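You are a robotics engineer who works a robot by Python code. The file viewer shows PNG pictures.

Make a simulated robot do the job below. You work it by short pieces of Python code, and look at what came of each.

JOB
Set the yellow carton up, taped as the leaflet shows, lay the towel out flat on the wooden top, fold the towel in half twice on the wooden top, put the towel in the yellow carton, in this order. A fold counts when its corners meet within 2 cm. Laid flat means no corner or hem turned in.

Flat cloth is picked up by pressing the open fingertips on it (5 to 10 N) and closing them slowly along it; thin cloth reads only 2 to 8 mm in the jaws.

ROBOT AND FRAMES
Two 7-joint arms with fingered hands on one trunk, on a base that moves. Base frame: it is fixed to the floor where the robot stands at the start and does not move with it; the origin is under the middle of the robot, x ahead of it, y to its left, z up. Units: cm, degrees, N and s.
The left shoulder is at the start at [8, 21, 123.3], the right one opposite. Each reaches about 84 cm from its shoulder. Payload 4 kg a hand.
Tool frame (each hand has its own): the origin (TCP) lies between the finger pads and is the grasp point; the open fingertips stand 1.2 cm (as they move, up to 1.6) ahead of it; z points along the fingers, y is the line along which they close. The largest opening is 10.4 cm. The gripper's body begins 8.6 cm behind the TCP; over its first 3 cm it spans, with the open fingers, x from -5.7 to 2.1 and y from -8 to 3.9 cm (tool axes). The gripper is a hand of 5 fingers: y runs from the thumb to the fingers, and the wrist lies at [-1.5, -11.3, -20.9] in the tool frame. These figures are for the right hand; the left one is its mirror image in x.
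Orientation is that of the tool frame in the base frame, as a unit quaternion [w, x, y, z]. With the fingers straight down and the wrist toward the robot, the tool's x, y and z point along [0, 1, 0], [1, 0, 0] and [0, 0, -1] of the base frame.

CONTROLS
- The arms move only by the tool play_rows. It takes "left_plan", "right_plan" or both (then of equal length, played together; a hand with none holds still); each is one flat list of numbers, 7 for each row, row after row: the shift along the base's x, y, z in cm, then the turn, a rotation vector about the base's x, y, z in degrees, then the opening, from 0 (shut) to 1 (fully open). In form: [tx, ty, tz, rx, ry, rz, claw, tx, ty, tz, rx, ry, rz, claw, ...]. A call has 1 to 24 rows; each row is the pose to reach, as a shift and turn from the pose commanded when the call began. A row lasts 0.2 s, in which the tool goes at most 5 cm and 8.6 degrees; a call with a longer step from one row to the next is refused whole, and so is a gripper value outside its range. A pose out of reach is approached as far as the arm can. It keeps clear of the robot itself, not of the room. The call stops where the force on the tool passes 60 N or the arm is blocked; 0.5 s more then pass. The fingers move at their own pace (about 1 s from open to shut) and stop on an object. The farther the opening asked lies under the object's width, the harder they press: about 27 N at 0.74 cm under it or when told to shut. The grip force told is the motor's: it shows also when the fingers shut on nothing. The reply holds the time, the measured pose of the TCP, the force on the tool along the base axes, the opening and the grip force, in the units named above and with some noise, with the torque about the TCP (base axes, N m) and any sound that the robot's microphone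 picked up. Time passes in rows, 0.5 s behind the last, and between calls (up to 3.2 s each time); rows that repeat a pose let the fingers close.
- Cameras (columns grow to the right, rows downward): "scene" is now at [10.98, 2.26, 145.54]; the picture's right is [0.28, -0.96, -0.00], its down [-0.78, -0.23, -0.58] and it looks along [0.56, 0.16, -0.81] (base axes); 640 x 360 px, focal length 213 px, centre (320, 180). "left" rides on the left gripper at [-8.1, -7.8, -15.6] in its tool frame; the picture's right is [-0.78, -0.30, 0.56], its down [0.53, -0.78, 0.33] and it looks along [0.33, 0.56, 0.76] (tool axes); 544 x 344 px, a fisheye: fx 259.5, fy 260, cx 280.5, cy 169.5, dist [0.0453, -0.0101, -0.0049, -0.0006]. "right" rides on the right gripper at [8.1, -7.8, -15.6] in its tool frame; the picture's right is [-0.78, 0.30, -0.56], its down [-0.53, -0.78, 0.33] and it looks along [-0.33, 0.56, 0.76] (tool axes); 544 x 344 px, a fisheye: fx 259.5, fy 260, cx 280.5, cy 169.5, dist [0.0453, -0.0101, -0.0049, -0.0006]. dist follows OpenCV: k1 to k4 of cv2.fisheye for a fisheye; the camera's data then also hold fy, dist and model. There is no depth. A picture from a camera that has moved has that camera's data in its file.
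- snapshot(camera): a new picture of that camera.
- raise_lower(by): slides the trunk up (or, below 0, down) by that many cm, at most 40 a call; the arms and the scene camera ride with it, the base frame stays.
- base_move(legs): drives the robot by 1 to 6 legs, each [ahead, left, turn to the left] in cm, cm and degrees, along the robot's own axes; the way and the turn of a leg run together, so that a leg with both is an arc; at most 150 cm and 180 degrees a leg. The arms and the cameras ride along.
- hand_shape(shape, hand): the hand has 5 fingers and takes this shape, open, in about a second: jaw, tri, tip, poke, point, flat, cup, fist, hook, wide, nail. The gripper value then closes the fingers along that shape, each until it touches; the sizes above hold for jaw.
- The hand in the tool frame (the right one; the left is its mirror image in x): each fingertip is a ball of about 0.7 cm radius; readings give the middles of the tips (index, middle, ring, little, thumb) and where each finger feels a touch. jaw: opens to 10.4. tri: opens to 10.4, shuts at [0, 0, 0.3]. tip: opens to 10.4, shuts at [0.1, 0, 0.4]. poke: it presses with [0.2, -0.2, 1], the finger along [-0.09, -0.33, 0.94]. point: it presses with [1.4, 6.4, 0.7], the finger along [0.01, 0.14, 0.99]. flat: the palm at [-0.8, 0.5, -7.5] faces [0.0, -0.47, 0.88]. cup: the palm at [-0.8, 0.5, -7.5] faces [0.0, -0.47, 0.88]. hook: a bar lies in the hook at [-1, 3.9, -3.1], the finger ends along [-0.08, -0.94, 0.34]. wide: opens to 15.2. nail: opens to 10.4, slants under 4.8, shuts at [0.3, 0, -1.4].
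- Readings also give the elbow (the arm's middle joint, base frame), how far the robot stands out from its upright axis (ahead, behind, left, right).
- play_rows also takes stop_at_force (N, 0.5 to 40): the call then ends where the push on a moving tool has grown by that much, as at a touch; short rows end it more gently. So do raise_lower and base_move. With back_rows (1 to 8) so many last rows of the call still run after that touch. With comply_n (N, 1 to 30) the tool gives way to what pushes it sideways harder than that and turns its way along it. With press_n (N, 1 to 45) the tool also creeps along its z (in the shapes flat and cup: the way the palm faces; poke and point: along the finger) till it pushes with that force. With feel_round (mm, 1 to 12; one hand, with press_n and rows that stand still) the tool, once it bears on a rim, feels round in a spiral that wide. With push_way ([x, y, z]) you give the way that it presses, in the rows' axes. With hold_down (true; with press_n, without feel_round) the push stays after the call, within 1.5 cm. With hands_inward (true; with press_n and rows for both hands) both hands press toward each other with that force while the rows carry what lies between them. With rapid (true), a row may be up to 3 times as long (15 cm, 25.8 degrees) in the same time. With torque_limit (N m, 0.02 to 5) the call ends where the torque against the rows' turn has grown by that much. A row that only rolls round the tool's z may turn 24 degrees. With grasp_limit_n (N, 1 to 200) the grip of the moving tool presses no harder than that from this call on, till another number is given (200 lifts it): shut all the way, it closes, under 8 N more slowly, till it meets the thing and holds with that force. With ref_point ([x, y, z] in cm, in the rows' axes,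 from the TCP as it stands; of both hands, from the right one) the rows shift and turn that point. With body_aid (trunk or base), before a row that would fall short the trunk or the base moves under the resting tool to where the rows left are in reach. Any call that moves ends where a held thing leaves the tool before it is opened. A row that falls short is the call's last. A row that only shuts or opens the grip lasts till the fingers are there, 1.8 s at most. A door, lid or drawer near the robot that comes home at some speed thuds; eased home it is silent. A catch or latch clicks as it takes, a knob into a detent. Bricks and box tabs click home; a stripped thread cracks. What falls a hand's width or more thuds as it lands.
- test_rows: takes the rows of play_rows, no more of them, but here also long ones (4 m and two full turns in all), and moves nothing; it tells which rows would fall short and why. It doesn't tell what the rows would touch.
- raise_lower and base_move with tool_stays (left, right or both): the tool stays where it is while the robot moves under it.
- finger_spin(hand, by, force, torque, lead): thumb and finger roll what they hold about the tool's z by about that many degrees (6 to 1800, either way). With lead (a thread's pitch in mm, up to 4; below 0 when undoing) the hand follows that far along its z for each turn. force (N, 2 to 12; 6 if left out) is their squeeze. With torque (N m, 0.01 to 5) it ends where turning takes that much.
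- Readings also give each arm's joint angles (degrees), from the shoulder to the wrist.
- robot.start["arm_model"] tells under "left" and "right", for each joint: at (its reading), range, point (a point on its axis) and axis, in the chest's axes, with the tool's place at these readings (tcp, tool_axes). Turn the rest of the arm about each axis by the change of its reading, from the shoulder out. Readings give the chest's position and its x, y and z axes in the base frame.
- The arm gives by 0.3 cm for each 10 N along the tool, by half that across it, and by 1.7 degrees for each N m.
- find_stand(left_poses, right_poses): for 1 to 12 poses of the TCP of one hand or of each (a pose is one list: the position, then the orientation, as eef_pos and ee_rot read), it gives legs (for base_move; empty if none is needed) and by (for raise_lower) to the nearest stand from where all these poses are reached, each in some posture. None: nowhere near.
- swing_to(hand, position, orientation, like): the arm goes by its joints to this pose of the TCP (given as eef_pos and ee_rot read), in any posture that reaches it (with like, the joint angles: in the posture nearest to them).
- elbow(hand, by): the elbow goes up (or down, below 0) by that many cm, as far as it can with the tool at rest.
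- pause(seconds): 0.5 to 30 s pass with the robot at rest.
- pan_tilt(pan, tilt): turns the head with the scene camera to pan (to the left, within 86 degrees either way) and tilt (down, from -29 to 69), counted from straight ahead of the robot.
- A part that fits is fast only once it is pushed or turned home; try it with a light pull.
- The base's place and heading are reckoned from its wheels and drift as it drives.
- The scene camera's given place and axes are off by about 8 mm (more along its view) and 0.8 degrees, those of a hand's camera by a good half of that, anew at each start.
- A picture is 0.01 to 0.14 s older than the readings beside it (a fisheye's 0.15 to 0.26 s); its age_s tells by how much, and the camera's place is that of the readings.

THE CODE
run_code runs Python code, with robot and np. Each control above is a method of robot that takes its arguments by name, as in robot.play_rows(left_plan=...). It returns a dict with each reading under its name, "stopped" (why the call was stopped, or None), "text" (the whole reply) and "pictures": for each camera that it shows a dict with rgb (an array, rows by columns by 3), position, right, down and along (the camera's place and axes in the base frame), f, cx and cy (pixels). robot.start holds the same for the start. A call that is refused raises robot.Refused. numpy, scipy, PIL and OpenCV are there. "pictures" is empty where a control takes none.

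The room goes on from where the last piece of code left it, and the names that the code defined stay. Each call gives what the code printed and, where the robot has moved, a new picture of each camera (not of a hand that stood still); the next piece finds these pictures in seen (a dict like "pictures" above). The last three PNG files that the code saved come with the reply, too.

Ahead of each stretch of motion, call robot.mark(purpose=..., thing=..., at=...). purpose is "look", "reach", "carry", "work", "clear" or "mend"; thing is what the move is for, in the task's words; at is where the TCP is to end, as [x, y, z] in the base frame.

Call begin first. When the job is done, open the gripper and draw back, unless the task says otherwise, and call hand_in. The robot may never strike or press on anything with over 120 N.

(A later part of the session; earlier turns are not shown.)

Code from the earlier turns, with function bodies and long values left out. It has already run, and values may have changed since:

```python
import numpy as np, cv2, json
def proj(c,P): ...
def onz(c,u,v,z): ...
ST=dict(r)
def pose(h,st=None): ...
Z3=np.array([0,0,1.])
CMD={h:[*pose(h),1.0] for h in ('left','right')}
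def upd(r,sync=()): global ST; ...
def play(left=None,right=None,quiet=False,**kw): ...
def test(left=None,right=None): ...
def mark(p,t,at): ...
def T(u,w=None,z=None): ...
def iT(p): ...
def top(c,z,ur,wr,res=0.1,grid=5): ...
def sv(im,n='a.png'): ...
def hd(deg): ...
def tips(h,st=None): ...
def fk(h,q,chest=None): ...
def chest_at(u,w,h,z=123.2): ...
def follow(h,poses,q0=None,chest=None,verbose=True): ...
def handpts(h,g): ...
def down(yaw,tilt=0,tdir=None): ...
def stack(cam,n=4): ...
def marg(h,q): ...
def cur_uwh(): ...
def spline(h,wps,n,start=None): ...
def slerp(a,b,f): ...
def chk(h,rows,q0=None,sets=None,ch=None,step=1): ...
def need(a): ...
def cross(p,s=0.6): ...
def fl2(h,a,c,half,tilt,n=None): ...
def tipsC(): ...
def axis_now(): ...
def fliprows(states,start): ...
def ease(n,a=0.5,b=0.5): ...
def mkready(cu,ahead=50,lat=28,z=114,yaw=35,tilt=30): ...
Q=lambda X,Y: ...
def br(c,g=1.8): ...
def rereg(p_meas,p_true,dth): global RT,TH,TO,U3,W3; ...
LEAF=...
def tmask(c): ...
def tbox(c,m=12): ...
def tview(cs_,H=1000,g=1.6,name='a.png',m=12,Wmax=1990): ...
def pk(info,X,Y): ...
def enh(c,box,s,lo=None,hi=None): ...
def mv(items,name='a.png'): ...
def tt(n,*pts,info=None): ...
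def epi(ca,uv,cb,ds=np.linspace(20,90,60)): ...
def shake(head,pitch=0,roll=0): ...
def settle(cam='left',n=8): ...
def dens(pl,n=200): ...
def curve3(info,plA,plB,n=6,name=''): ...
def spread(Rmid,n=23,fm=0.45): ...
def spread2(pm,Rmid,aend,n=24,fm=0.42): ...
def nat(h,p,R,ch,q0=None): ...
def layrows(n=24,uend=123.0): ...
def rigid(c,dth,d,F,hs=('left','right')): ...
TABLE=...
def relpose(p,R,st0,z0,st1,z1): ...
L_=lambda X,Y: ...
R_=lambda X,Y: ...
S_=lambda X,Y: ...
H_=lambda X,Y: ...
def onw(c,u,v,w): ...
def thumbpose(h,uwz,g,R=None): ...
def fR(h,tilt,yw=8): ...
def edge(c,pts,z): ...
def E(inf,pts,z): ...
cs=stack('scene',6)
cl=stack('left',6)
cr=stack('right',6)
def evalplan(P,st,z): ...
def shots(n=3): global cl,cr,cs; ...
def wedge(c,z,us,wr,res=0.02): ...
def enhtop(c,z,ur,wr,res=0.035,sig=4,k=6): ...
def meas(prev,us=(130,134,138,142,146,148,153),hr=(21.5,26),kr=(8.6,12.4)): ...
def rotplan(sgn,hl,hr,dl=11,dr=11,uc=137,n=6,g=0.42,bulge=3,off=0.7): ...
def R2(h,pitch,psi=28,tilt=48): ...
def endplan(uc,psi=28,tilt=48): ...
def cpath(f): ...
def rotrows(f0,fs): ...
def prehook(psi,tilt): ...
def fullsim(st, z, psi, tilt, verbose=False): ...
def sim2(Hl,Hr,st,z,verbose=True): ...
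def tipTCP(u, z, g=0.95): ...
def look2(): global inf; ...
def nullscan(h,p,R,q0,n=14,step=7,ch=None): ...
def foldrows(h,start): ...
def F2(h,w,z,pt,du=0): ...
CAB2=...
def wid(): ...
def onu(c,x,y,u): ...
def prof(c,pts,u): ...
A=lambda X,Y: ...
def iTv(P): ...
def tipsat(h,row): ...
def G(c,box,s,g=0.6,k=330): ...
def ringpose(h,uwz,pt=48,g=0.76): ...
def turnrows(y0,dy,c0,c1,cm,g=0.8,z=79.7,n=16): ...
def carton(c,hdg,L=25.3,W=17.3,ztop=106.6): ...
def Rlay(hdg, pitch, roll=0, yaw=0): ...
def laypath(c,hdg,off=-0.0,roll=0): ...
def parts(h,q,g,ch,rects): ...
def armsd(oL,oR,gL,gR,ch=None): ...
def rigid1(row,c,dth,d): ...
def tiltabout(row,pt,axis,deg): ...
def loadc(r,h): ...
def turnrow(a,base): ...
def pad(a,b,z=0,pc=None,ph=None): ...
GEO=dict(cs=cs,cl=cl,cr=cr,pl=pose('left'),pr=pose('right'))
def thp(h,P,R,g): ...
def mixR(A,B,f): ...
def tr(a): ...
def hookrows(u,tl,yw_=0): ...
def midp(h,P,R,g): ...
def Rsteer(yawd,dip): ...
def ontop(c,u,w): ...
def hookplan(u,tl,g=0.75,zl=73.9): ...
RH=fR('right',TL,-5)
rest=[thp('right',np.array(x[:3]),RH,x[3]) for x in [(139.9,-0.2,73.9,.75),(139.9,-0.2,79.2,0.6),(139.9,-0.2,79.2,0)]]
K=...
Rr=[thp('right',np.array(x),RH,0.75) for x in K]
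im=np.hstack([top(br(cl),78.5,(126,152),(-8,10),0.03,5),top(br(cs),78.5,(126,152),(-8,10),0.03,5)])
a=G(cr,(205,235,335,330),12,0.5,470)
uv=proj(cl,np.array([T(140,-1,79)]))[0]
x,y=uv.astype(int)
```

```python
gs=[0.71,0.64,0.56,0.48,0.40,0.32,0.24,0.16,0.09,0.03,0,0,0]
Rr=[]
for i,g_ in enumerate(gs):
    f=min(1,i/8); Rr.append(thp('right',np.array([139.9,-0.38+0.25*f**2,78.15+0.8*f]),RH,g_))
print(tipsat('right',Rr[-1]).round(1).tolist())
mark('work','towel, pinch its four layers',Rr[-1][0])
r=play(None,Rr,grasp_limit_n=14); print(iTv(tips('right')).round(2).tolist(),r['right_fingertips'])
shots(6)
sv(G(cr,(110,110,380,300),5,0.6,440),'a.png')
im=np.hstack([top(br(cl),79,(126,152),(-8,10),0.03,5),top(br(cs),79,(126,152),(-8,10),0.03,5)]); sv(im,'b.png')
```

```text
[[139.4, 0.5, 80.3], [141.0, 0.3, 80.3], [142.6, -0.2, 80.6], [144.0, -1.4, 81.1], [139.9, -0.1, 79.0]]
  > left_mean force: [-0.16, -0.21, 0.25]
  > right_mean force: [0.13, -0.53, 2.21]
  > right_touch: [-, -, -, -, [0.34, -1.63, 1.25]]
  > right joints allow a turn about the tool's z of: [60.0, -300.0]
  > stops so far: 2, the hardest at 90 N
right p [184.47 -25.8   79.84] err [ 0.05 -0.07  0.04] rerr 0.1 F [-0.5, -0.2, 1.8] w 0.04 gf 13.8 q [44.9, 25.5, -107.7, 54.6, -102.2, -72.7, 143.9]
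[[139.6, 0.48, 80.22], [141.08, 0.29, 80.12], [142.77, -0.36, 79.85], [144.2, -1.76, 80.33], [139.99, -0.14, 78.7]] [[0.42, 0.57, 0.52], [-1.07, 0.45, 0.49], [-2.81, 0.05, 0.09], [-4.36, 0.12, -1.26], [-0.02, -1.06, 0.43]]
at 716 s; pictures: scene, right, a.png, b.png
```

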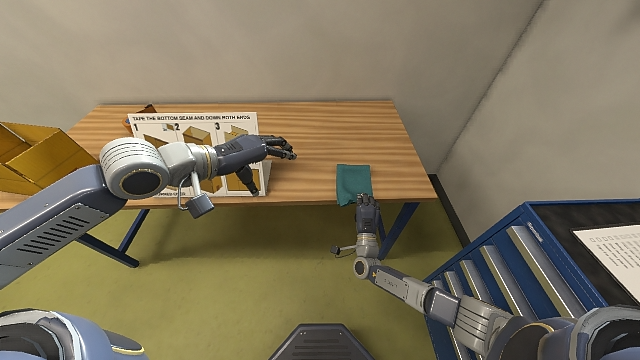

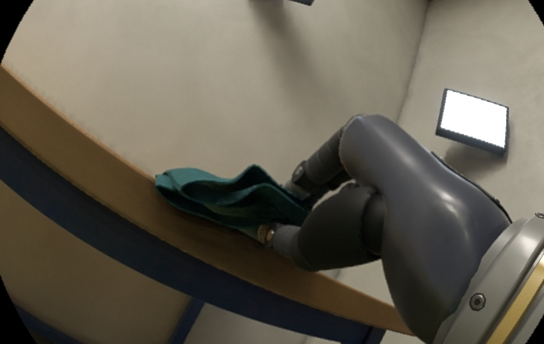

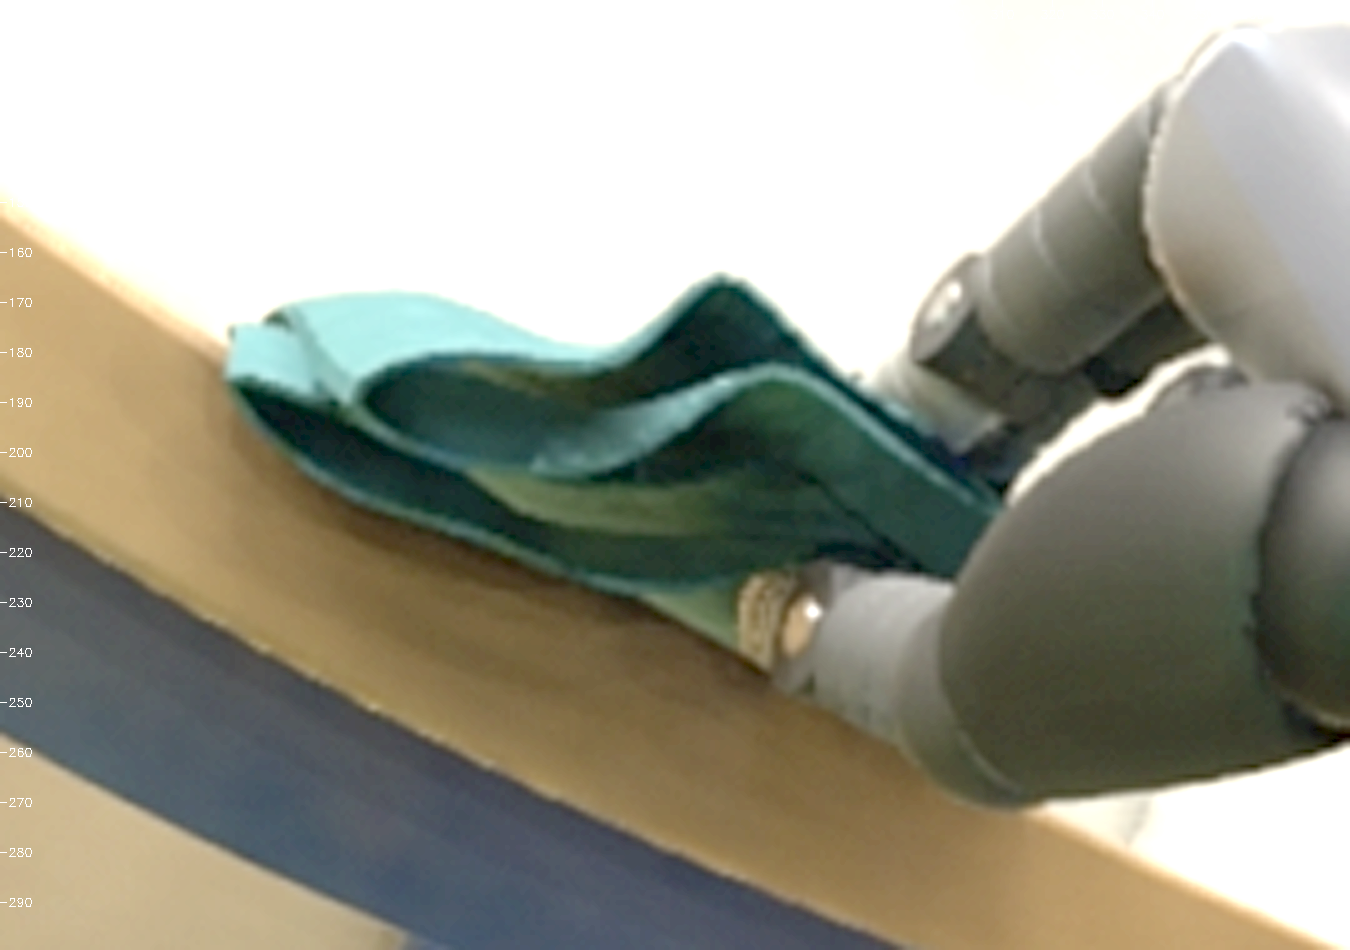

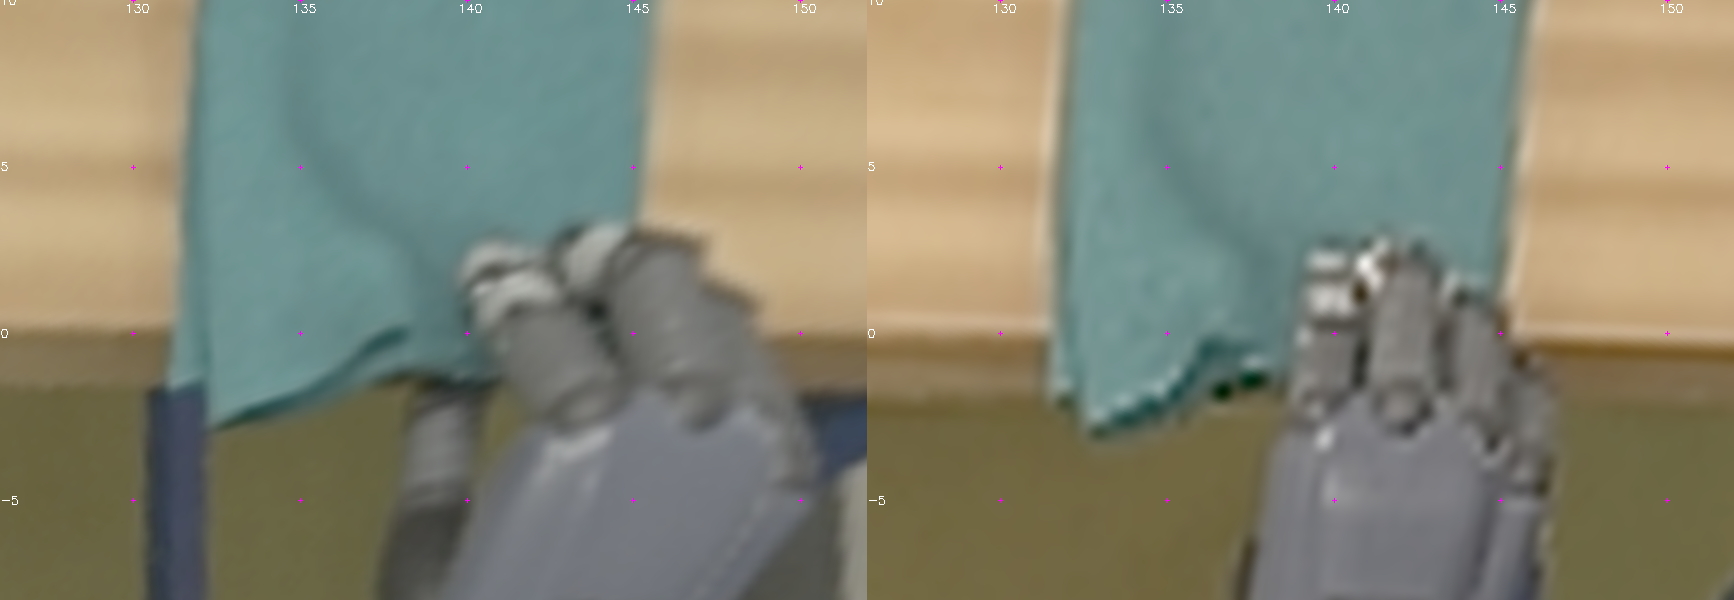

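```python
p,R,g=CMD['right']; p0=iT(p)
K=[(0,0.6,72),(0.3,1.8,69),(0.8,3.4,64),(1.4,4.9,59),(1.8,5.8,56)]
Rr=[(T(p0+[0.08*dw,dw,dz]),fR('right',tl,-5),0) for dw,dz,tl in K]
mark('carry','towel, to the yellow carton',T(140.5,7,101))
r=play(None,Rr); print(r['right_fingertips'])
shots(6)
sv(G(cr,(110,90,380,320),5,0.6,440),'a.png')
uv=proj(cl,np.array([T(139,4,82)]))[0]; x,y=uv.astype(int); sv(G(cl,(x-60,y-55,x+60,y+55),8,0.7,440),'b.png')
```

```text
> right joints allow a turn about the tool's z of: [300.0, -310.0]
  > stops so far: 2, the hardest at 90 N
right p [184.98 -23.86  85.72] err [0.06 0.14 0.12] rerr 0.2 F [1.1, -0.3, 0.0] w 0.04 gf 14.2 q [61.6, 27.4, -107.7, 83.5, -81.0, -47.5, 112.2]
[[0.48, 0.58, 0.52], [-1.07, 0.45, 0.49], [-2.81, 0.05, 0.09], [-4.36, 0.12, -1.26], [0.11, -1.22, 0.41]]
at 717 s; pictures: scene, right, a.png, b.png
```

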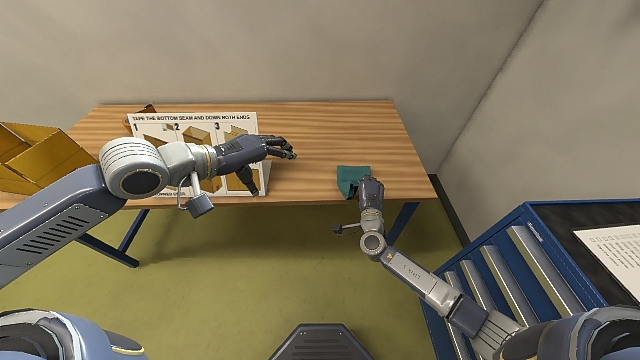

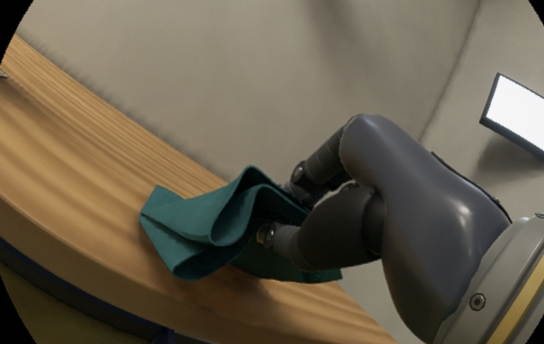

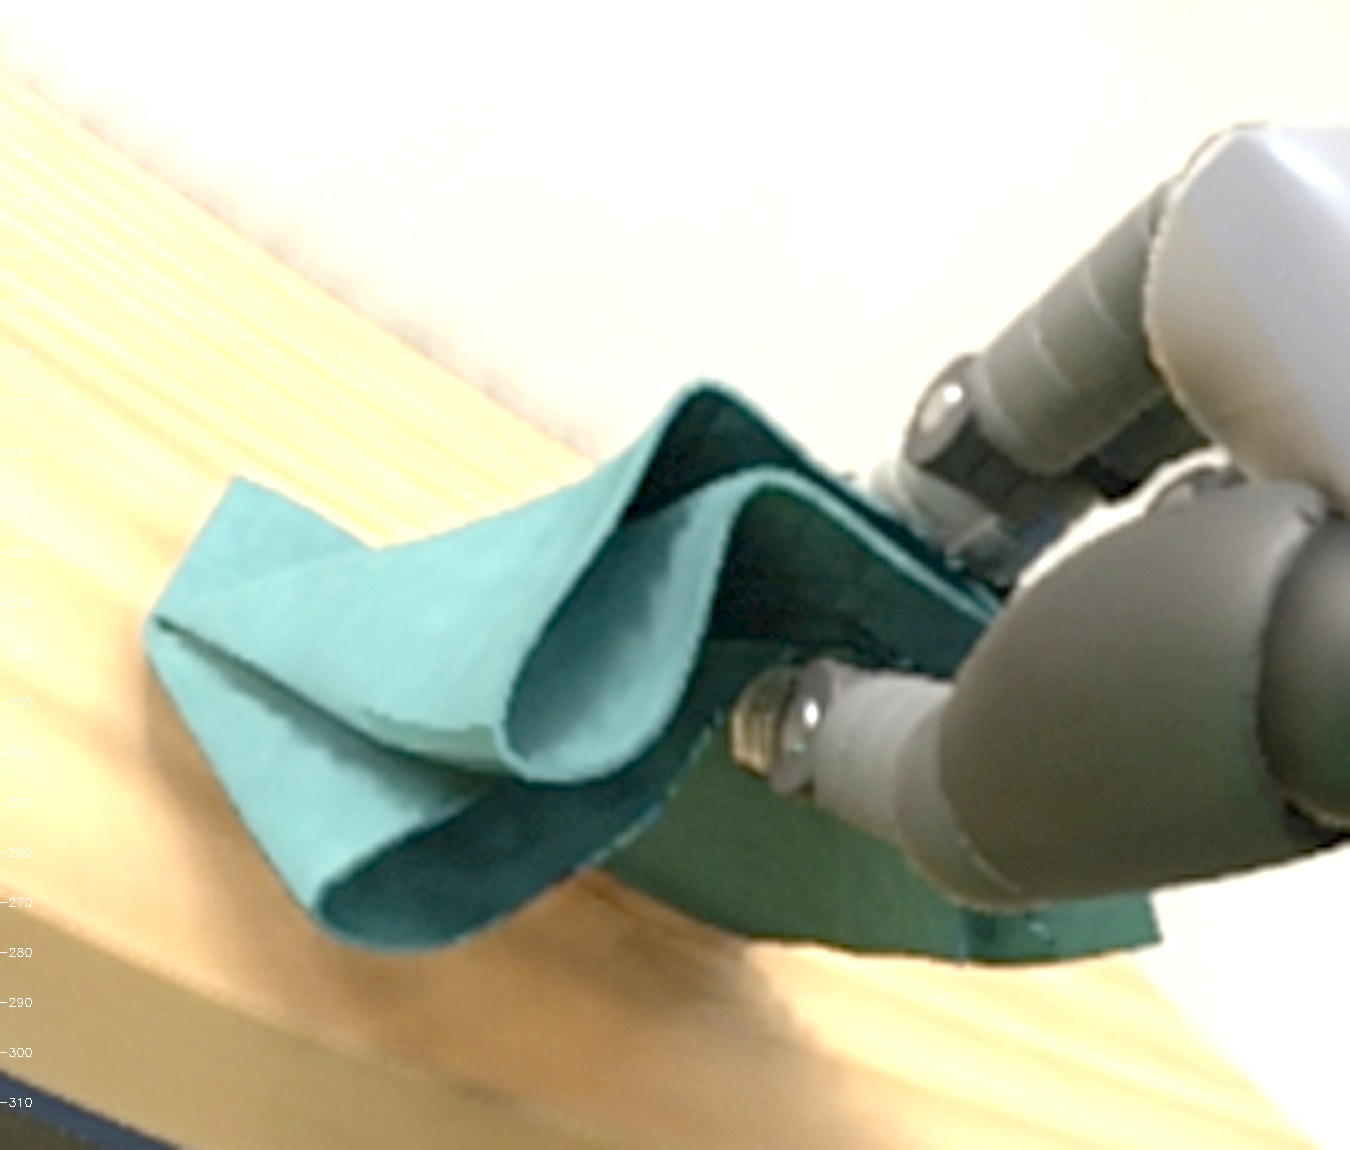

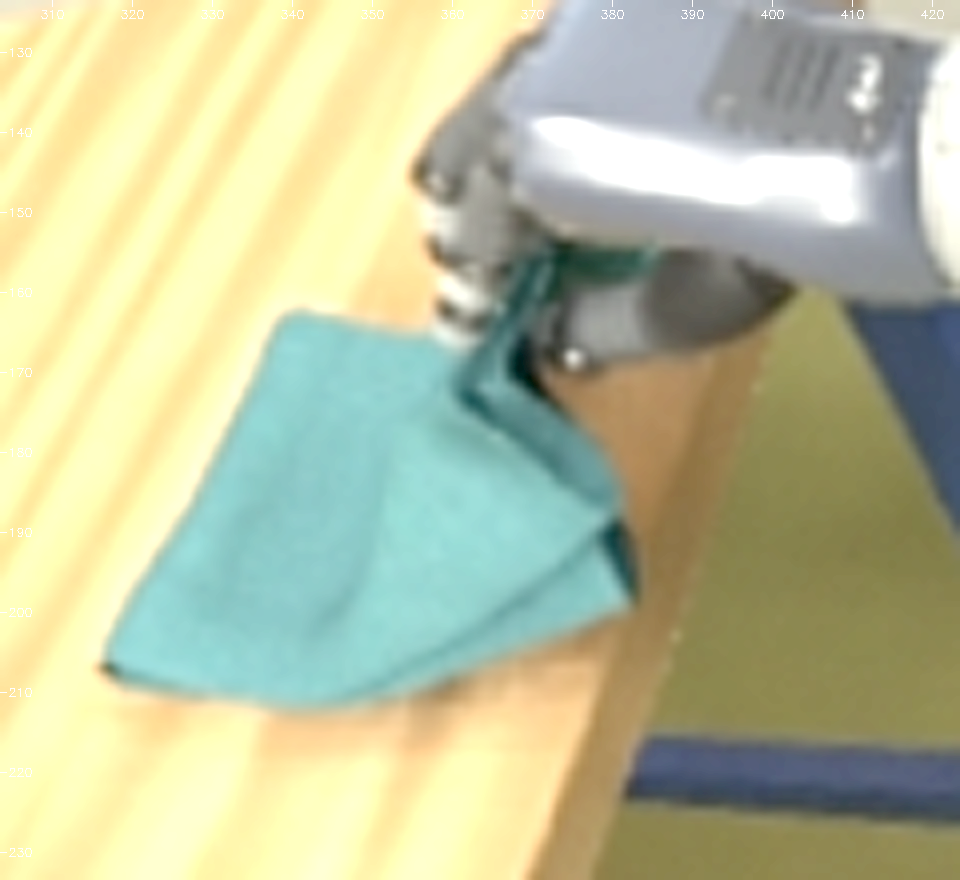

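```python
def camaxes(h):
    s=1 if h=='right' else -1
    if h=='right': return np.array([8.1,-7.8,-15.6]),np.array([[-0.78,0.30,-0.56],[-0.53,-0.78,0.33],[-0.33,0.56,0.76]])
    return np.array([-8.1,-7.8,-15.6]),np.array([[-0.78,-0.30,0.56],[0.53,-0.78,0.33],[0.33,0.56,0.76]])
def cambox(h,hx=1.5,hy=1.5,z0=-2.6,z1=-0.2):
    c,A=camaxes(h); return np.array([c+A[0]*a*hx+A[1]*b*hy+A[2]*z for a in(-1,1) for b in(-1,1) for z in(z0,z1)])
ED=[(0,1),(2,3),(4,5),(6,7),(0,2),(1,3),(4,6),(5,7),(0,4),(1,5),(2,6),(3,7)]
def ovl(c,h,ps,rad,s,**kw):
    P=ps[0]+ps[1].apply(cambox(h,**kw)); uv=proj(c,P); x,y=uv.mean(0).round().astype(int); b=(x-rad,y-rad,x+rad,y+rad)
    im=G(c,b,s,0.7,340); q=((uv-[b[0],b[1]]+0.5)*s).round().astype(int)
    for i,j in ED: cv2.line(im,tuple(map(int,q[i])),tuple(map(int,q[j])),(255,0,0),1,cv2.LINE_AA)
    return im
sv(np.hstack([ovl(GEO['cs'],'left',GEO['pl'],30,10),ovl(GEO['cl'],'right',GEO['pr'],30,10),ovl(cl,'right',pose('right'),30,10)]),'a.png')
```

```text
at 717 s; pictures: a.png
```

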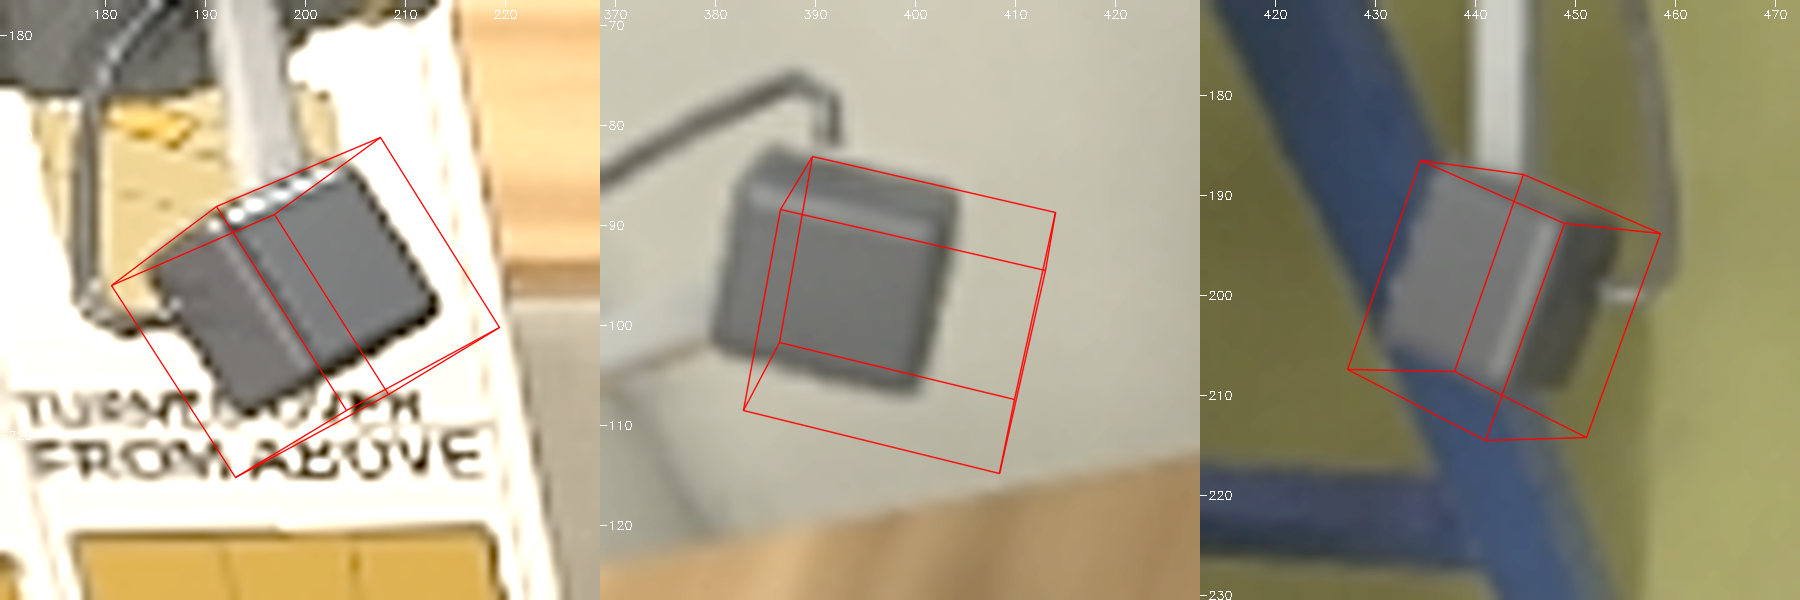

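```python
def circ(im,c,P,r,b,s,col=(255,0,0)):
    uv=proj(c,P); d=P-c['position']; e=np.cross(d,c['down']); e/=np.linalg.norm(e); rr=np.linalg.norm(proj(c,P+e*r)-uv)
    cv2.circle(im,tuple(map(int,((uv-b[:2]+0.5)*s))),int(rr*s),col,1,cv2.LINE_AA)
ims=[]
for c,ps in ((GEO['cl'],GEO['pr']),(cl,pose('right'))):
    W=ps[0]+ps[1].apply([-1.5,-11.3,-20.9]); uv=proj(c,ps[0]+ps[1].apply([0,-6,-14])); x,y=uv.astype(int); b=np.array([max(0,x-100),max(0,y-110),min(544,x+100),max(0,y-110)+220])
    im=G(c,b,4,0.7,340)
    circ(im,c,W,4.0,b,4)
    for q,r_ in (((-1.5,-8.5,-16.2),3.2),((-1.6,-3.5,-12),3.2),((-3,1,-9),2.8),((0,1,-9),2.4)): circ(im,c,ps[0]+ps[1].apply(q),r_,b,4,(0,255,0))
    ims.append(im)
sv(np.hstack(ims),'a.png')
```

```text
at 717 s; pictures: a.png
```

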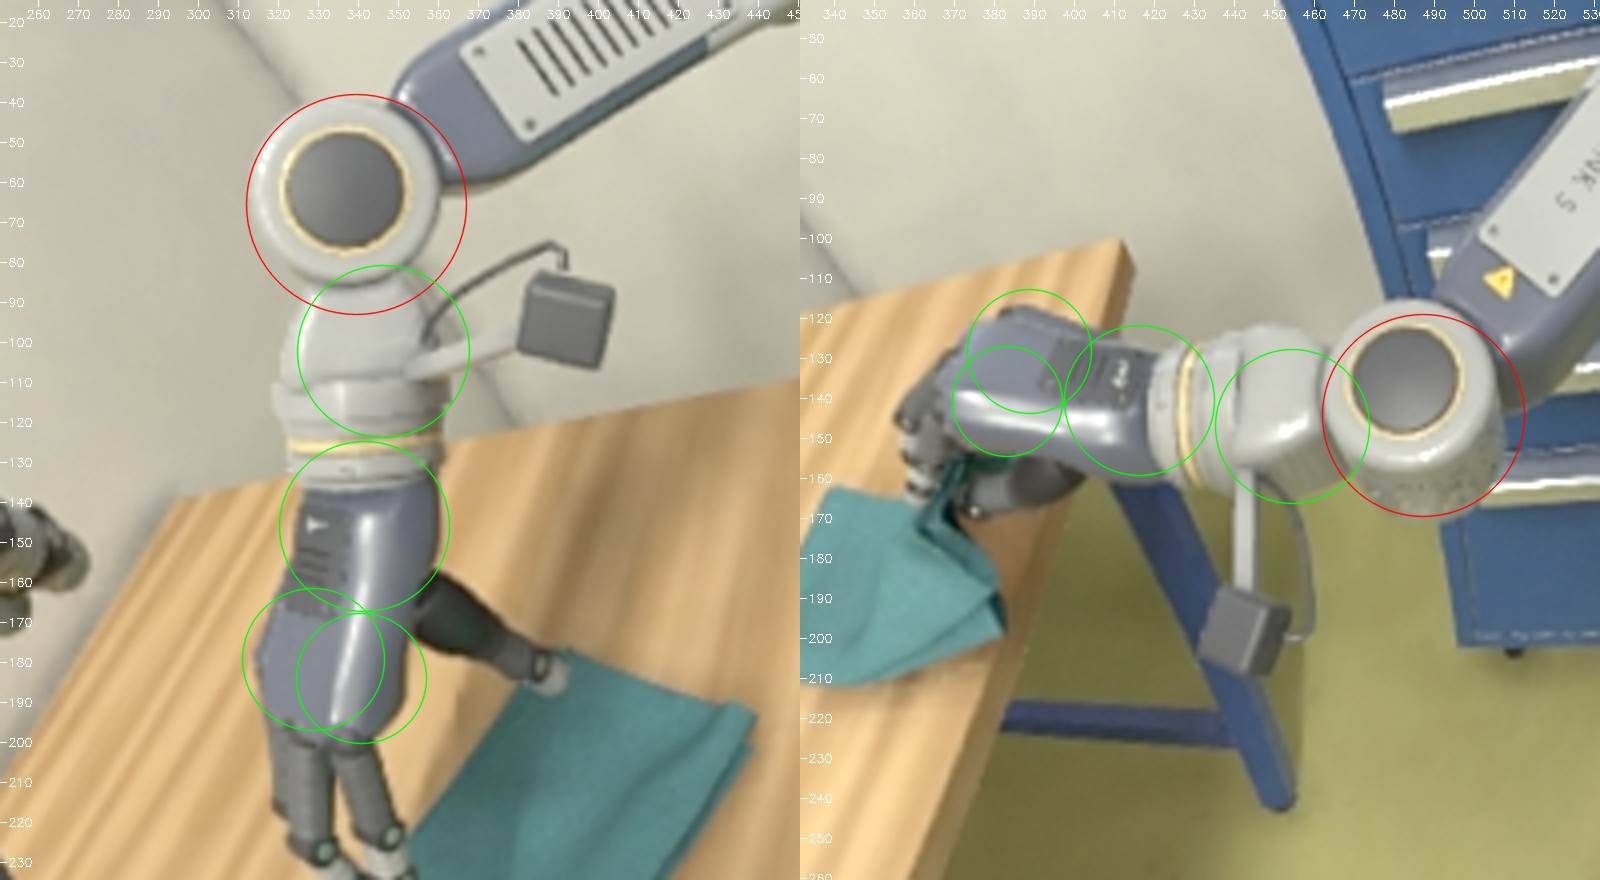

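```python
mark('look','yellow carton',CMD['right'][0])
r=robot.pan_tilt(pan=55,tilt=38); upd(r)
cs=stack('scene',4)
sv(cv2.resize(br(cs,1.3)['rgb'],None,fx=2.4,fy=2.4,interpolation=cv2.INTER_CUBIC),'a.png')
```

```text
at 719 s; pictures: scene, a.png
```

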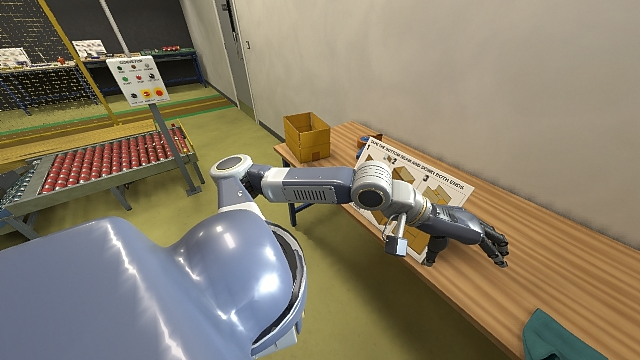

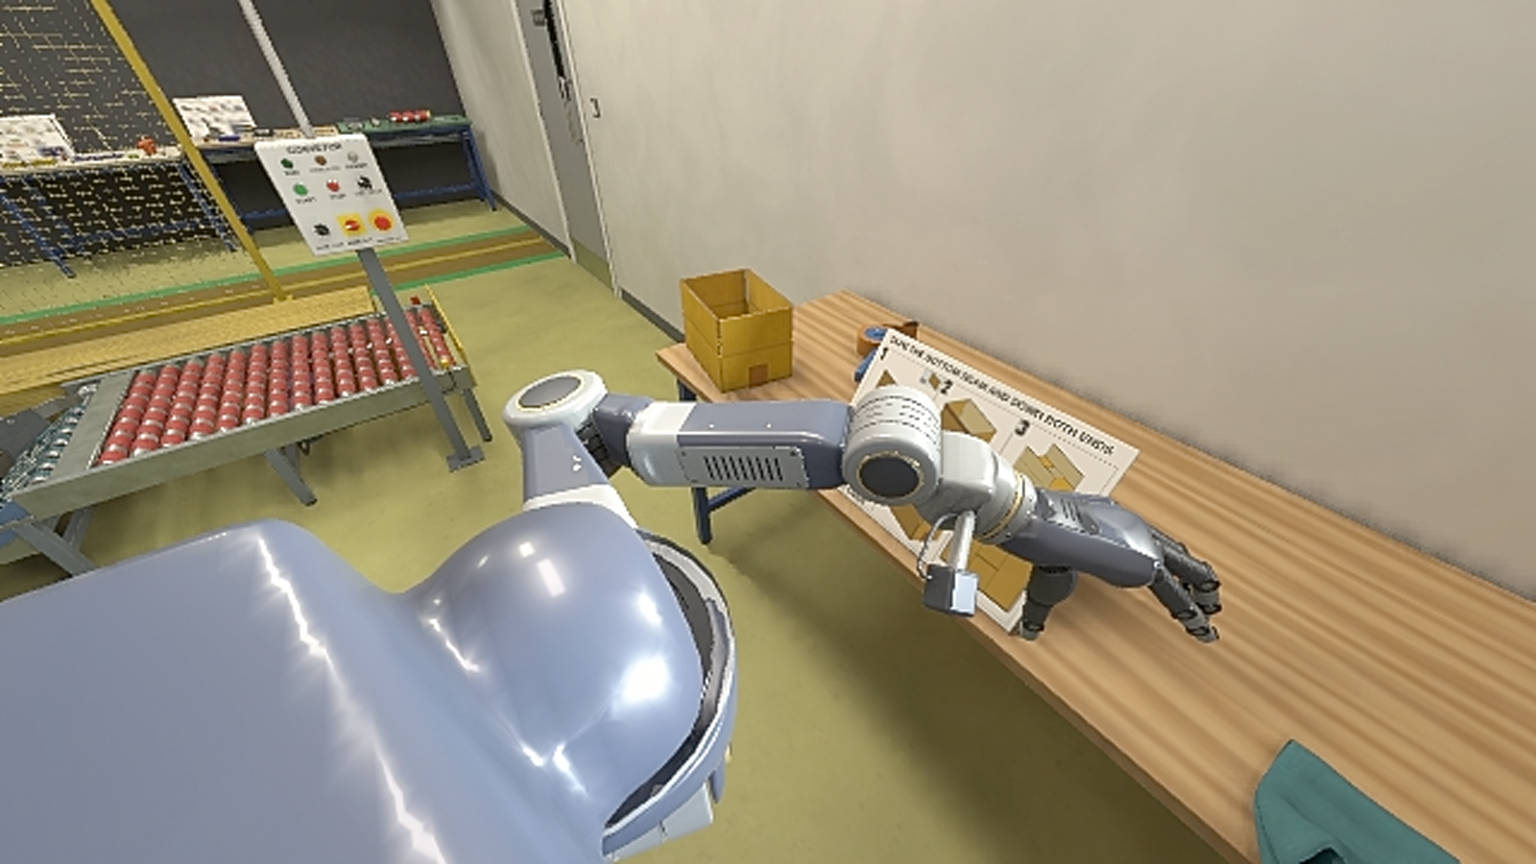

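```python
print('post foot',iT(onz(cs,465/2.4,460/2.4,0)),'conv leg',iT(onz(cs,310/2.4,502/2.4,0)),'table leg',iT(onz(cs,705/2.4,543/2.4,0)))
pf=iT(onz(cs,465/2.4,460/2.4,0))
print([iTv(onu(cs,x/2.4,y/2.4,pf[0]+5)).round(0).tolist() for x,y in ((255,143),(365,135),(410,245),(315,255))])
print('flap tops',[iT(onz(cs,x/2.4,y/2.4,106.6))[:2].round(1).tolist() for x,y in ((681,279),(745,270),(793,306),(718,318))])
# finer body model for the right arm
def body2(q,g,ch):
    p,R,pt,ax=fk('right',q,ch); hp=handpts('right',g)[:25]
    ex=np.array([(-1.5,-8.5,-16.2,3.2),(-1.5,-6,-14,3.2),(-1.6,-3.5,-12,3.2),(-3.2,1,-9,2.6),(0,1,-9,2.4),(-3,-1,-10.5,2.6)])
    cb=np.c_[cambox('right',1.2,1.2,-2.4,-0.2),np.zeros(8)]
    H=np.vstack([hp,ex,cb]); P=[np.c_[p+R.apply(H[:,:3]),H[:,3]]]
    a=ax[5]; e=np.cross(a,Z3); e/=np.linalg.norm(e); f=np.cross(a,e)
    P.append([[*(pt[5]+a*s+3.1*(np.cos(t)*e+np.sin(t)*f)),0.1] for s in(-3.3,0,3.3) for t in np.arange(8)*np.pi/4])
    P.append([[*(pt[3]+(pt[5]-pt[3])*f),r_] for f,r_ in zip(np.linspace(0,0.9,10),np.linspace(5.5,3.2,10))])
    return np.vstack(P)
SL=dict(fing=slice(0,20),thumb=slice(20,25),body=slice(25,31),cam=slice(31,39),wrist=slice(39,63),arm=slice(63,73))
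def boxclear(P,c,hdg,L=25.3,W=17.3,zt=106.6,sp=(0,0,0,0)):
    """signed clearance of spheres to the four walls (inside positive); sp: outward lean of flap tops near,right,far,left"""
    X=iTv(P[:,:3]); s=(X[:,:2]-c)@hd(hdg)[:2]; n=(X[:,:2]-c)@hd(hdg+90)[:2]; z=X[:,2]; k=np.clip((z-97.7)/(zt-97.7),0,1)
    D=np.c_[n+W/2+k*sp[0],L/2+k*sp[1]-s,W/2+k*sp[2]-n,s+L/2+k*sp[3]]
    up=np.maximum(z-zt,0)[:,None]
    return np.where(up>0,np.hypot(D,up),D)-P[:,3:4]
def report(o,rows,ch,c,hdg,**kw):
    Ds=np.array([boxclear(body2(x[0],r_[2],ch),np.array(c),hdg,**kw) for x,r_ in zip(o,rows)])
    return {k:Ds[:,s].min((0,1)).round(1).tolist() for k,s in SL.items()},Ds.min((0,1)).round(1)
def lay(c,hdg,K,off,yaw,roll=0):
    e=hd(hdg); n=hd(hdg+90); c=np.array([c[0],c[1],0.])
    return [(T(c+e*s+n*off+Z3*z),Rlay(hdg,p,roll,yaw),0) for s,z,p in K]
KL=[(6.5,127,18),(7,110,20),(8,99,22),(7.3,95,22),(3,90.5,18),(-1,86.5,13),(-5.2,82.8,8)]
for st in [(8,-26,-12),(14,-25,-12),(14,-24,0)]:
  ch=chest_at(*st,z=145.5)
  for yaw,off in ((0,2.2),(12,0.9),(22,-0.4)):
    rows=lay((17.4,15.8),-12.5,KL,off,yaw); q,ep,pt=nat('right',rows[0][0],rows[0][1],ch,[30,60,-70,70,40,-50,-60])
    o=follow('right',[r_[:2] for r_ in rows],q,ch,verbose=False); d,m=report(o,rows,ch,(17.4,15.8),-12.5)
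    print(st,yaw,'ep %.1f'%max(x[1] for x in o),[round(marg('right',x[0])) for x in o],m,{k:d[k] for k in('cam','wrist','arm')})
```

```text
post foot [-99.27 -53.71   0.  ] conv leg [-109.39 -109.05    0.  ] table leg [4.24 5.9  0.  ]
[[-94.0, -65.0, 124.0], [-94.0, -40.0, 123.0], [-94.0, -40.0, 91.0], [-94.0, -65.0, 93.0]]
flap tops [[25.1, -1.8], [29.0, 11.3], [49.3, 7.8], [45.1, -5.6]]
(8, -26, -12) 0 ep 0.0 [15, 34, 46, 51, 52, 37, 16] [0.4 2.3 0.6 1.8] {'cam': [0.4, 5.5, 13.0, 11.7], 'wrist': [8.7, 3.4, 1.4, 11.3], 'arm': [3.2, 2.6, 3.7, 14.1]}
(8, -26, -12) 12 ep 0.0 [13, 32, 42, 47, 48, 33, 6] [1.1 2.4 0.7 1. ] {'cam': [1.1, 4.1, 12.4, 13.1], 'wrist': [9.9, 4.0, 0.7, 10.7], 'arm': [3.8, 3.5, 2.8, 13.3]}
(8, -26, -12) 22 ep 0.2 [12, 30, 40, 44, 45, 29, 0] [1.5 2.5 0.5 0.5] {'cam': [1.5, 3.4, 12.0, 14.2], 'wrist': [10.3, 4.8, 0.5, 10.0], 'arm': [4.2, 4.1, 2.6, 12.5]}
(14, -25, -12) 0 ep 0.0 [15, 35, 46, 52, 51, 36, 11] [0.4 2.3 0.6 1.8] {'cam': [0.4, 5.5, 13.1, 11.7], 'wrist': [8.4, 3.3, 1.2, 11.3], 'arm': [3.5, 2.3, 3.6, 14.2]}
(14, -25, -12) 12 ep 0.1 [14, 33, 44, 48, 47, 31, 0] [0.9 2.4 0.7 1. ] {'cam': [0.9, 4.1, 12.4, 13.2], 'wrist': [9.6, 3.8, 0.7, 10.8], 'arm': [4.4, 3.3, 2.8, 13.5]}
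(14, -25, -12) 22 ep 0.5 [13, 31, 41, 46, 44, 26, 0] [1.  2.5 0.4 0.7] {'cam': [1.0, 3.4, 12.0, 14.4], 'wrist': [9.6, 4.6, 0.4, 10.3], 'arm': [4.5, 3.8, 2.9, 13.0]}
(14, -24, 0) 0 ep 0.0 [13, 34, 46, 49, 54, 53, 37] [0.4 0.7 0.6 1.8] {'cam': [0.4, 5.5, 13.0, 11.7], 'wrist': [8.0, 3.4, 0.6, 11.2], 'arm': [3.9, 0.7, 3.2, 14.7]}
(14, -24, 0) 12 ep 0.0 [13, 33, 44, 48, 54, 50, 33] [ 1.1  1.2 -0.3  1. ] {'cam': [1.1, 4.1, 12.4, 13.1], 'wrist': [9.1, 3.7, -0.3, 10.6], 'arm': [4.7, 1.2, 2.2, 14.1]}
(14, -24, 0) 22 ep 0.0 [12, 31, 42, 46, 53, 47, 29] [ 1.7  1.8 -0.7  0.4] {'cam': [1.7, 3.4, 12.0, 14.1], 'wrist': [9.7, 4.4, -0.7, 9.8], 'arm': [5.2, 1.8, 1.7, 13.2]}
at 719 s; pictures: none, as the robot has not moved
```

```python
print('flap tops',[iT(onz(cs,x/2.4,y/2.4,97.7))[:2].round(1).tolist() for x,y in ((681,279),(745,270),(793,306),(718,318))])
def boxclear(P,c,hdg,L=25.3,W=17.3,zt=97.7,sp=(0,0,0,0)):
    X=iTv(P[:,:3]); s=(X[:,:2]-c)@hd(hdg)[:2]; n=(X[:,:2]-c)@hd(hdg+90)[:2]; z=X[:,2]; k=np.clip((z-89)/(zt-89),0,1)
    D=np.c_[n+W/2+k*sp[0],L/2+k*sp[1]-s,W/2+k*sp[2]-n,s+L/2+k*sp[3]]
    up=np.maximum(z-zt,0)[:,None]
    return np.where(up>0,np.hypot(np.maximum(D,0),up),D)-P[:,3:4]
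KL=[(6.5,124,8),(7.5,110,12),(8,99,14),(7.3,95,14),(3,90.5,13),(-1,86.5,11),(-5.2,82.6,8)]
for st in [(14,-25,-12),(18,-26,-8),(14,-29,-12)]:
  for zc in (136,141):
    ch=chest_at(*st,z=zc)
    rows=lay((17.4,15.8),-12.5,KL,1.6,0); q,ep,pt=nat('right',rows[0][0],rows[0][1],ch,[30,60,-70,70,40,-50,-60])
    o=follow('right',[r_[:2] for r_ in rows],q,ch,verbose=False); d,m=report(o,rows,ch,(17.4,15.8),-12.5)
    print(st,zc,'ep %.1f'%max(x[1] for x in o),[round(marg('right',x[0])) for x in o],m,{k:d[k] for k in('cam','arm')},o[0][0].round(0))
SF=(14,-28,-12); ZF=140
cu=cur_uwh(); zc0=ST['chest position'][2]
pc,Rc=relpose(rows[0][0],rows[0][1],SF,ZF,cu,zc0); print(iT(pc),zc0,iT(CMD['left'][0]))
```

```text
flap tops [[4.1, 8.8], [8.9, 24.8], [33.8, 20.6], [28.7, 4.1]]
(14, -25, -12) 136 ep 0.0 [17, 30, 40, 45, 52, 60, 47] [1.3 3.1 1.3 1.8] {'cam': [1.3, 8.9, 13.8, 11.9], 'arm': [8.4, 6.6, 7.6, 16.7]} [ 20.  78. -55.  91.  89. -98. -21.]
(14, -25, -12) 141 ep 0.0 [20, 33, 44, 49, 57, 51, 33] [1.3 3.1 1.3 1.8] {'cam': [1.3, 8.9, 13.8, 11.9], 'arm': [9.4, 7.7, 8.0, 16.7]} [ 21.  71. -58.  94.  83. -95. -24.]
(18, -26, -8) 136 ep 0.0 [18, 30, 41, 46, 53, 59, 44] [1.3 3.1 1.3 1.8] {'cam': [1.3, 8.9, 13.8, 11.9], 'arm': [8.8, 6.6, 7.5, 16.8]} [ 18.  78. -54.  91.  86. -97. -16.]
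(18, -26, -8) 141 ep 0.0 [20, 33, 44, 50, 58, 48, 29] [1.3 3.1 1.3 1.8] {'cam': [1.3, 8.9, 13.8, 11.9], 'arm': [9.7, 7.7, 7.9, 16.7]} [ 19.  70. -58.  94.  80. -95. -19.]
(14, -29, -12) 136 ep 0.0 [17, 30, 40, 45, 52, 49, 33] [1.3 3.1 1.3 1.8] {'cam': [1.3, 8.9, 13.8, 11.9], 'arm': [8.4, 7.1, 7.9, 16.6]} [ 16.  80. -54.  81.  87. -98. -27.]
(14, -29, -12) 141 ep 0.0 [21, 33, 45, 49, 52, 37, 14] [1.3 3.1 1.3 1.8] {'cam': [1.3, 8.9, 13.8, 11.9], 'arm': [9.5, 8.5, 8.3, 16.4]} [ 18.  73. -58.  84.  83. -94. -30.]
[126.21 -11.69 103.71] 119.71 [114.51 -12.39 107.94]
at 719 s; pictures: none, as the robot has not moved
```

```python
CC=(18.9,14.6); CH=-10.5; SF=(15.5,-27.5,-10.5); ZF=139
rows=lay(CC,CH,KL,1.6,0)
pc,Rc=relpose(rows[0][0],rows[0][1],SF,ZF,cu,zc0)
pl,Rl_=relpose(T(-3,11,121),down(25,22,205),SF,ZF,cu,zc0); print(iT(pc),iT(pl))
Rr=spline('right',[(T(140.3,4.5,92.5),fR('right',41,-4),0),(T(139.8,5,100.5),fR('right',24,6),0),(T(135,-2,104.5),mixR(fR('right',24,6),Rc,0.5),0),(pc,Rc,0)],24)
L=spline('left',[(pl,Rl_,1.0)],14); L=L+[L[-1]]*10
oL=chk('left',L[::2],sets={'leaf':LEAF}); oR=chk('right',Rr[1::2],sets={'cab':CAB2,'tab':TABLE}); print(armsd(oL,oR,1,0))
t=test(L,Rr)
```

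```text
[127.6  -13.21 104.71] [ 99.95 -21.47 101.71]
right max step 2.7 5.7
left max step 1.4 0.5
left ep 0.0 marg [24, 23, 21, 15, 9, 4, 0, 0, 1, 2, 3, 4] q [103.  47. -68. 120. 103. -86. -44.]
    leaf [25.5, 25.5, 25.7, 26.1, 26.7, 27.4, 28.1, 28.2, 28.2, 28.2, 28.2, 28.3]
right ep 0.0 marg [51, 49, 48, 49, 50, 47, 46, 44, 43, 39, 34, 31] q [ 28.  86. -71.  91.  99. -84. -26.]
    cab [10.5, 8.5, 8.7, 9.8, 11.3, 12.2, 12.8, 13.6, 14.7, 16.2, 18.1, 19.4]
    tab [9.8, 14.8, 19.3, 22.6, 24.4, 25.1, 25.3, 25.6, 25.9, 26.6, 27.3, 27.9]
[16.5, 13.0, 15.2, 19.6, 23.4, 26.6, 29.1, 29.7, 26.4, 23.1, 19.9, 18.1]
every row is in reach
left fingertips at the last pose, as now bent (base frame): [[146.5, -37.1, 103.5], [145.8, -35.4, 103.4], [145.2, -33.9, 103.9], [143.7, -32.9, 105.5], [136.1, -40.6, 99.2]]
right fingertips at the last pose, as now bent (base frame): [[169.1, -36.3, 104.1], [169.6, -34.8, 104.2], [170.3, -33.2, 104.6], [170.3, -31.7, 105.9], [170.9, -36.3, 104.5]]
at 719 s; pictures: scene
```

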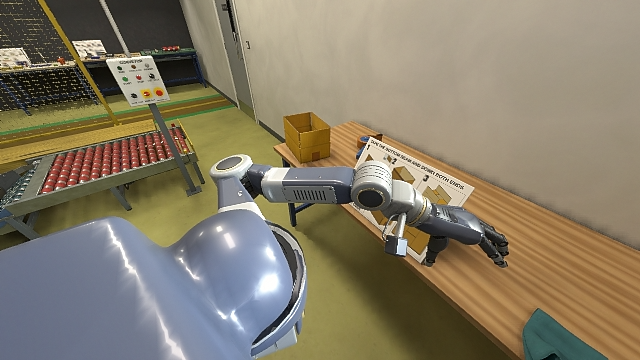

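```python
L=spline('left',[(T(104,-9,107),CMD['left'][1],1.0)],10); L=[tuple(CMD['left'])]*6+L+[L[-1]]*8
oL=chk('left',L[1::2],sets={'leaf':LEAF}); print(armsd(oL,oR,1,0))
assert min(marg('left',x[0]) for x in oL)>5 and min(armsd(oL,oR,1,0))>5
mark('carry','towel, to the yellow carton',pc)
r=play(L,Rr); print(r['right_fingertips'],iT(ST['left_elbow']))
shots(4)
uv=proj(cl,np.array([pc-[0,0,9]]))[0]; print(uv)
sv(np.hstack([cv2.resize(br(cl,1.5)['rgb'],None,fx=1.7,fy=1.7),cv2.resize(br(cr,1.5)['rgb'],None,fx=1.7,fy=1.7)]),'a.png')
```

```text
left max step 1.3 0.0
left ep 0.0 marg [24, 24, 24, 26, 29, 29, 27, 27, 28, 28, 28, 29] q [ 78.  65. -67. 108.  99. -62. -29.]
    leaf [25.6, 25.6, 25.6, 24.3, 22.8, 21.5, 20.5, 20.0, 20.0, 20.0, 20.0, 20.0]
[16.4, 11.1, 9.9, 13.2, 17.0, 20.6, 22.5, 21.1, 18.7, 16.6, 14.9, 13.2]
  > left joints allow a turn about the tool's z of: [160.0, -170.0]
  > right joints allow a turn about the tool's z of: [160.0, -100.0]
  > stops so far: 2, the hardest at 90 N
left p [147.61 -27.19 106.88] err [ 0.13 -0.02 -0.12] rerr 0.0 F [0.0, 0.5, -0.1] w 9.92 gf 0.1 q [82.3, 73.7, -75.8, 109.3, 107.6, -52.3, -31.7]
right p [169.75 -35.94 104.66] err [ 0.    0.1  -0.05] rerr 0.3 F [0.6, 0.7, -0.7] w 0.04 gf 14.0 q [28.3, 85.9, -71.2, 92.3, 99.1, -82.6, -25.7]
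[[0.48, 0.58, 0.52], [-1.01, 0.35, 0.4], [-2.85, -0.02, 0.08], [-4.36, 0.12, -1.26], [0.19, -1.23, 0.33]] [ 74.75 -45.12 111.27]
[437.66 110.05]
at 725 s; pictures: scene, right, left, a.png
```

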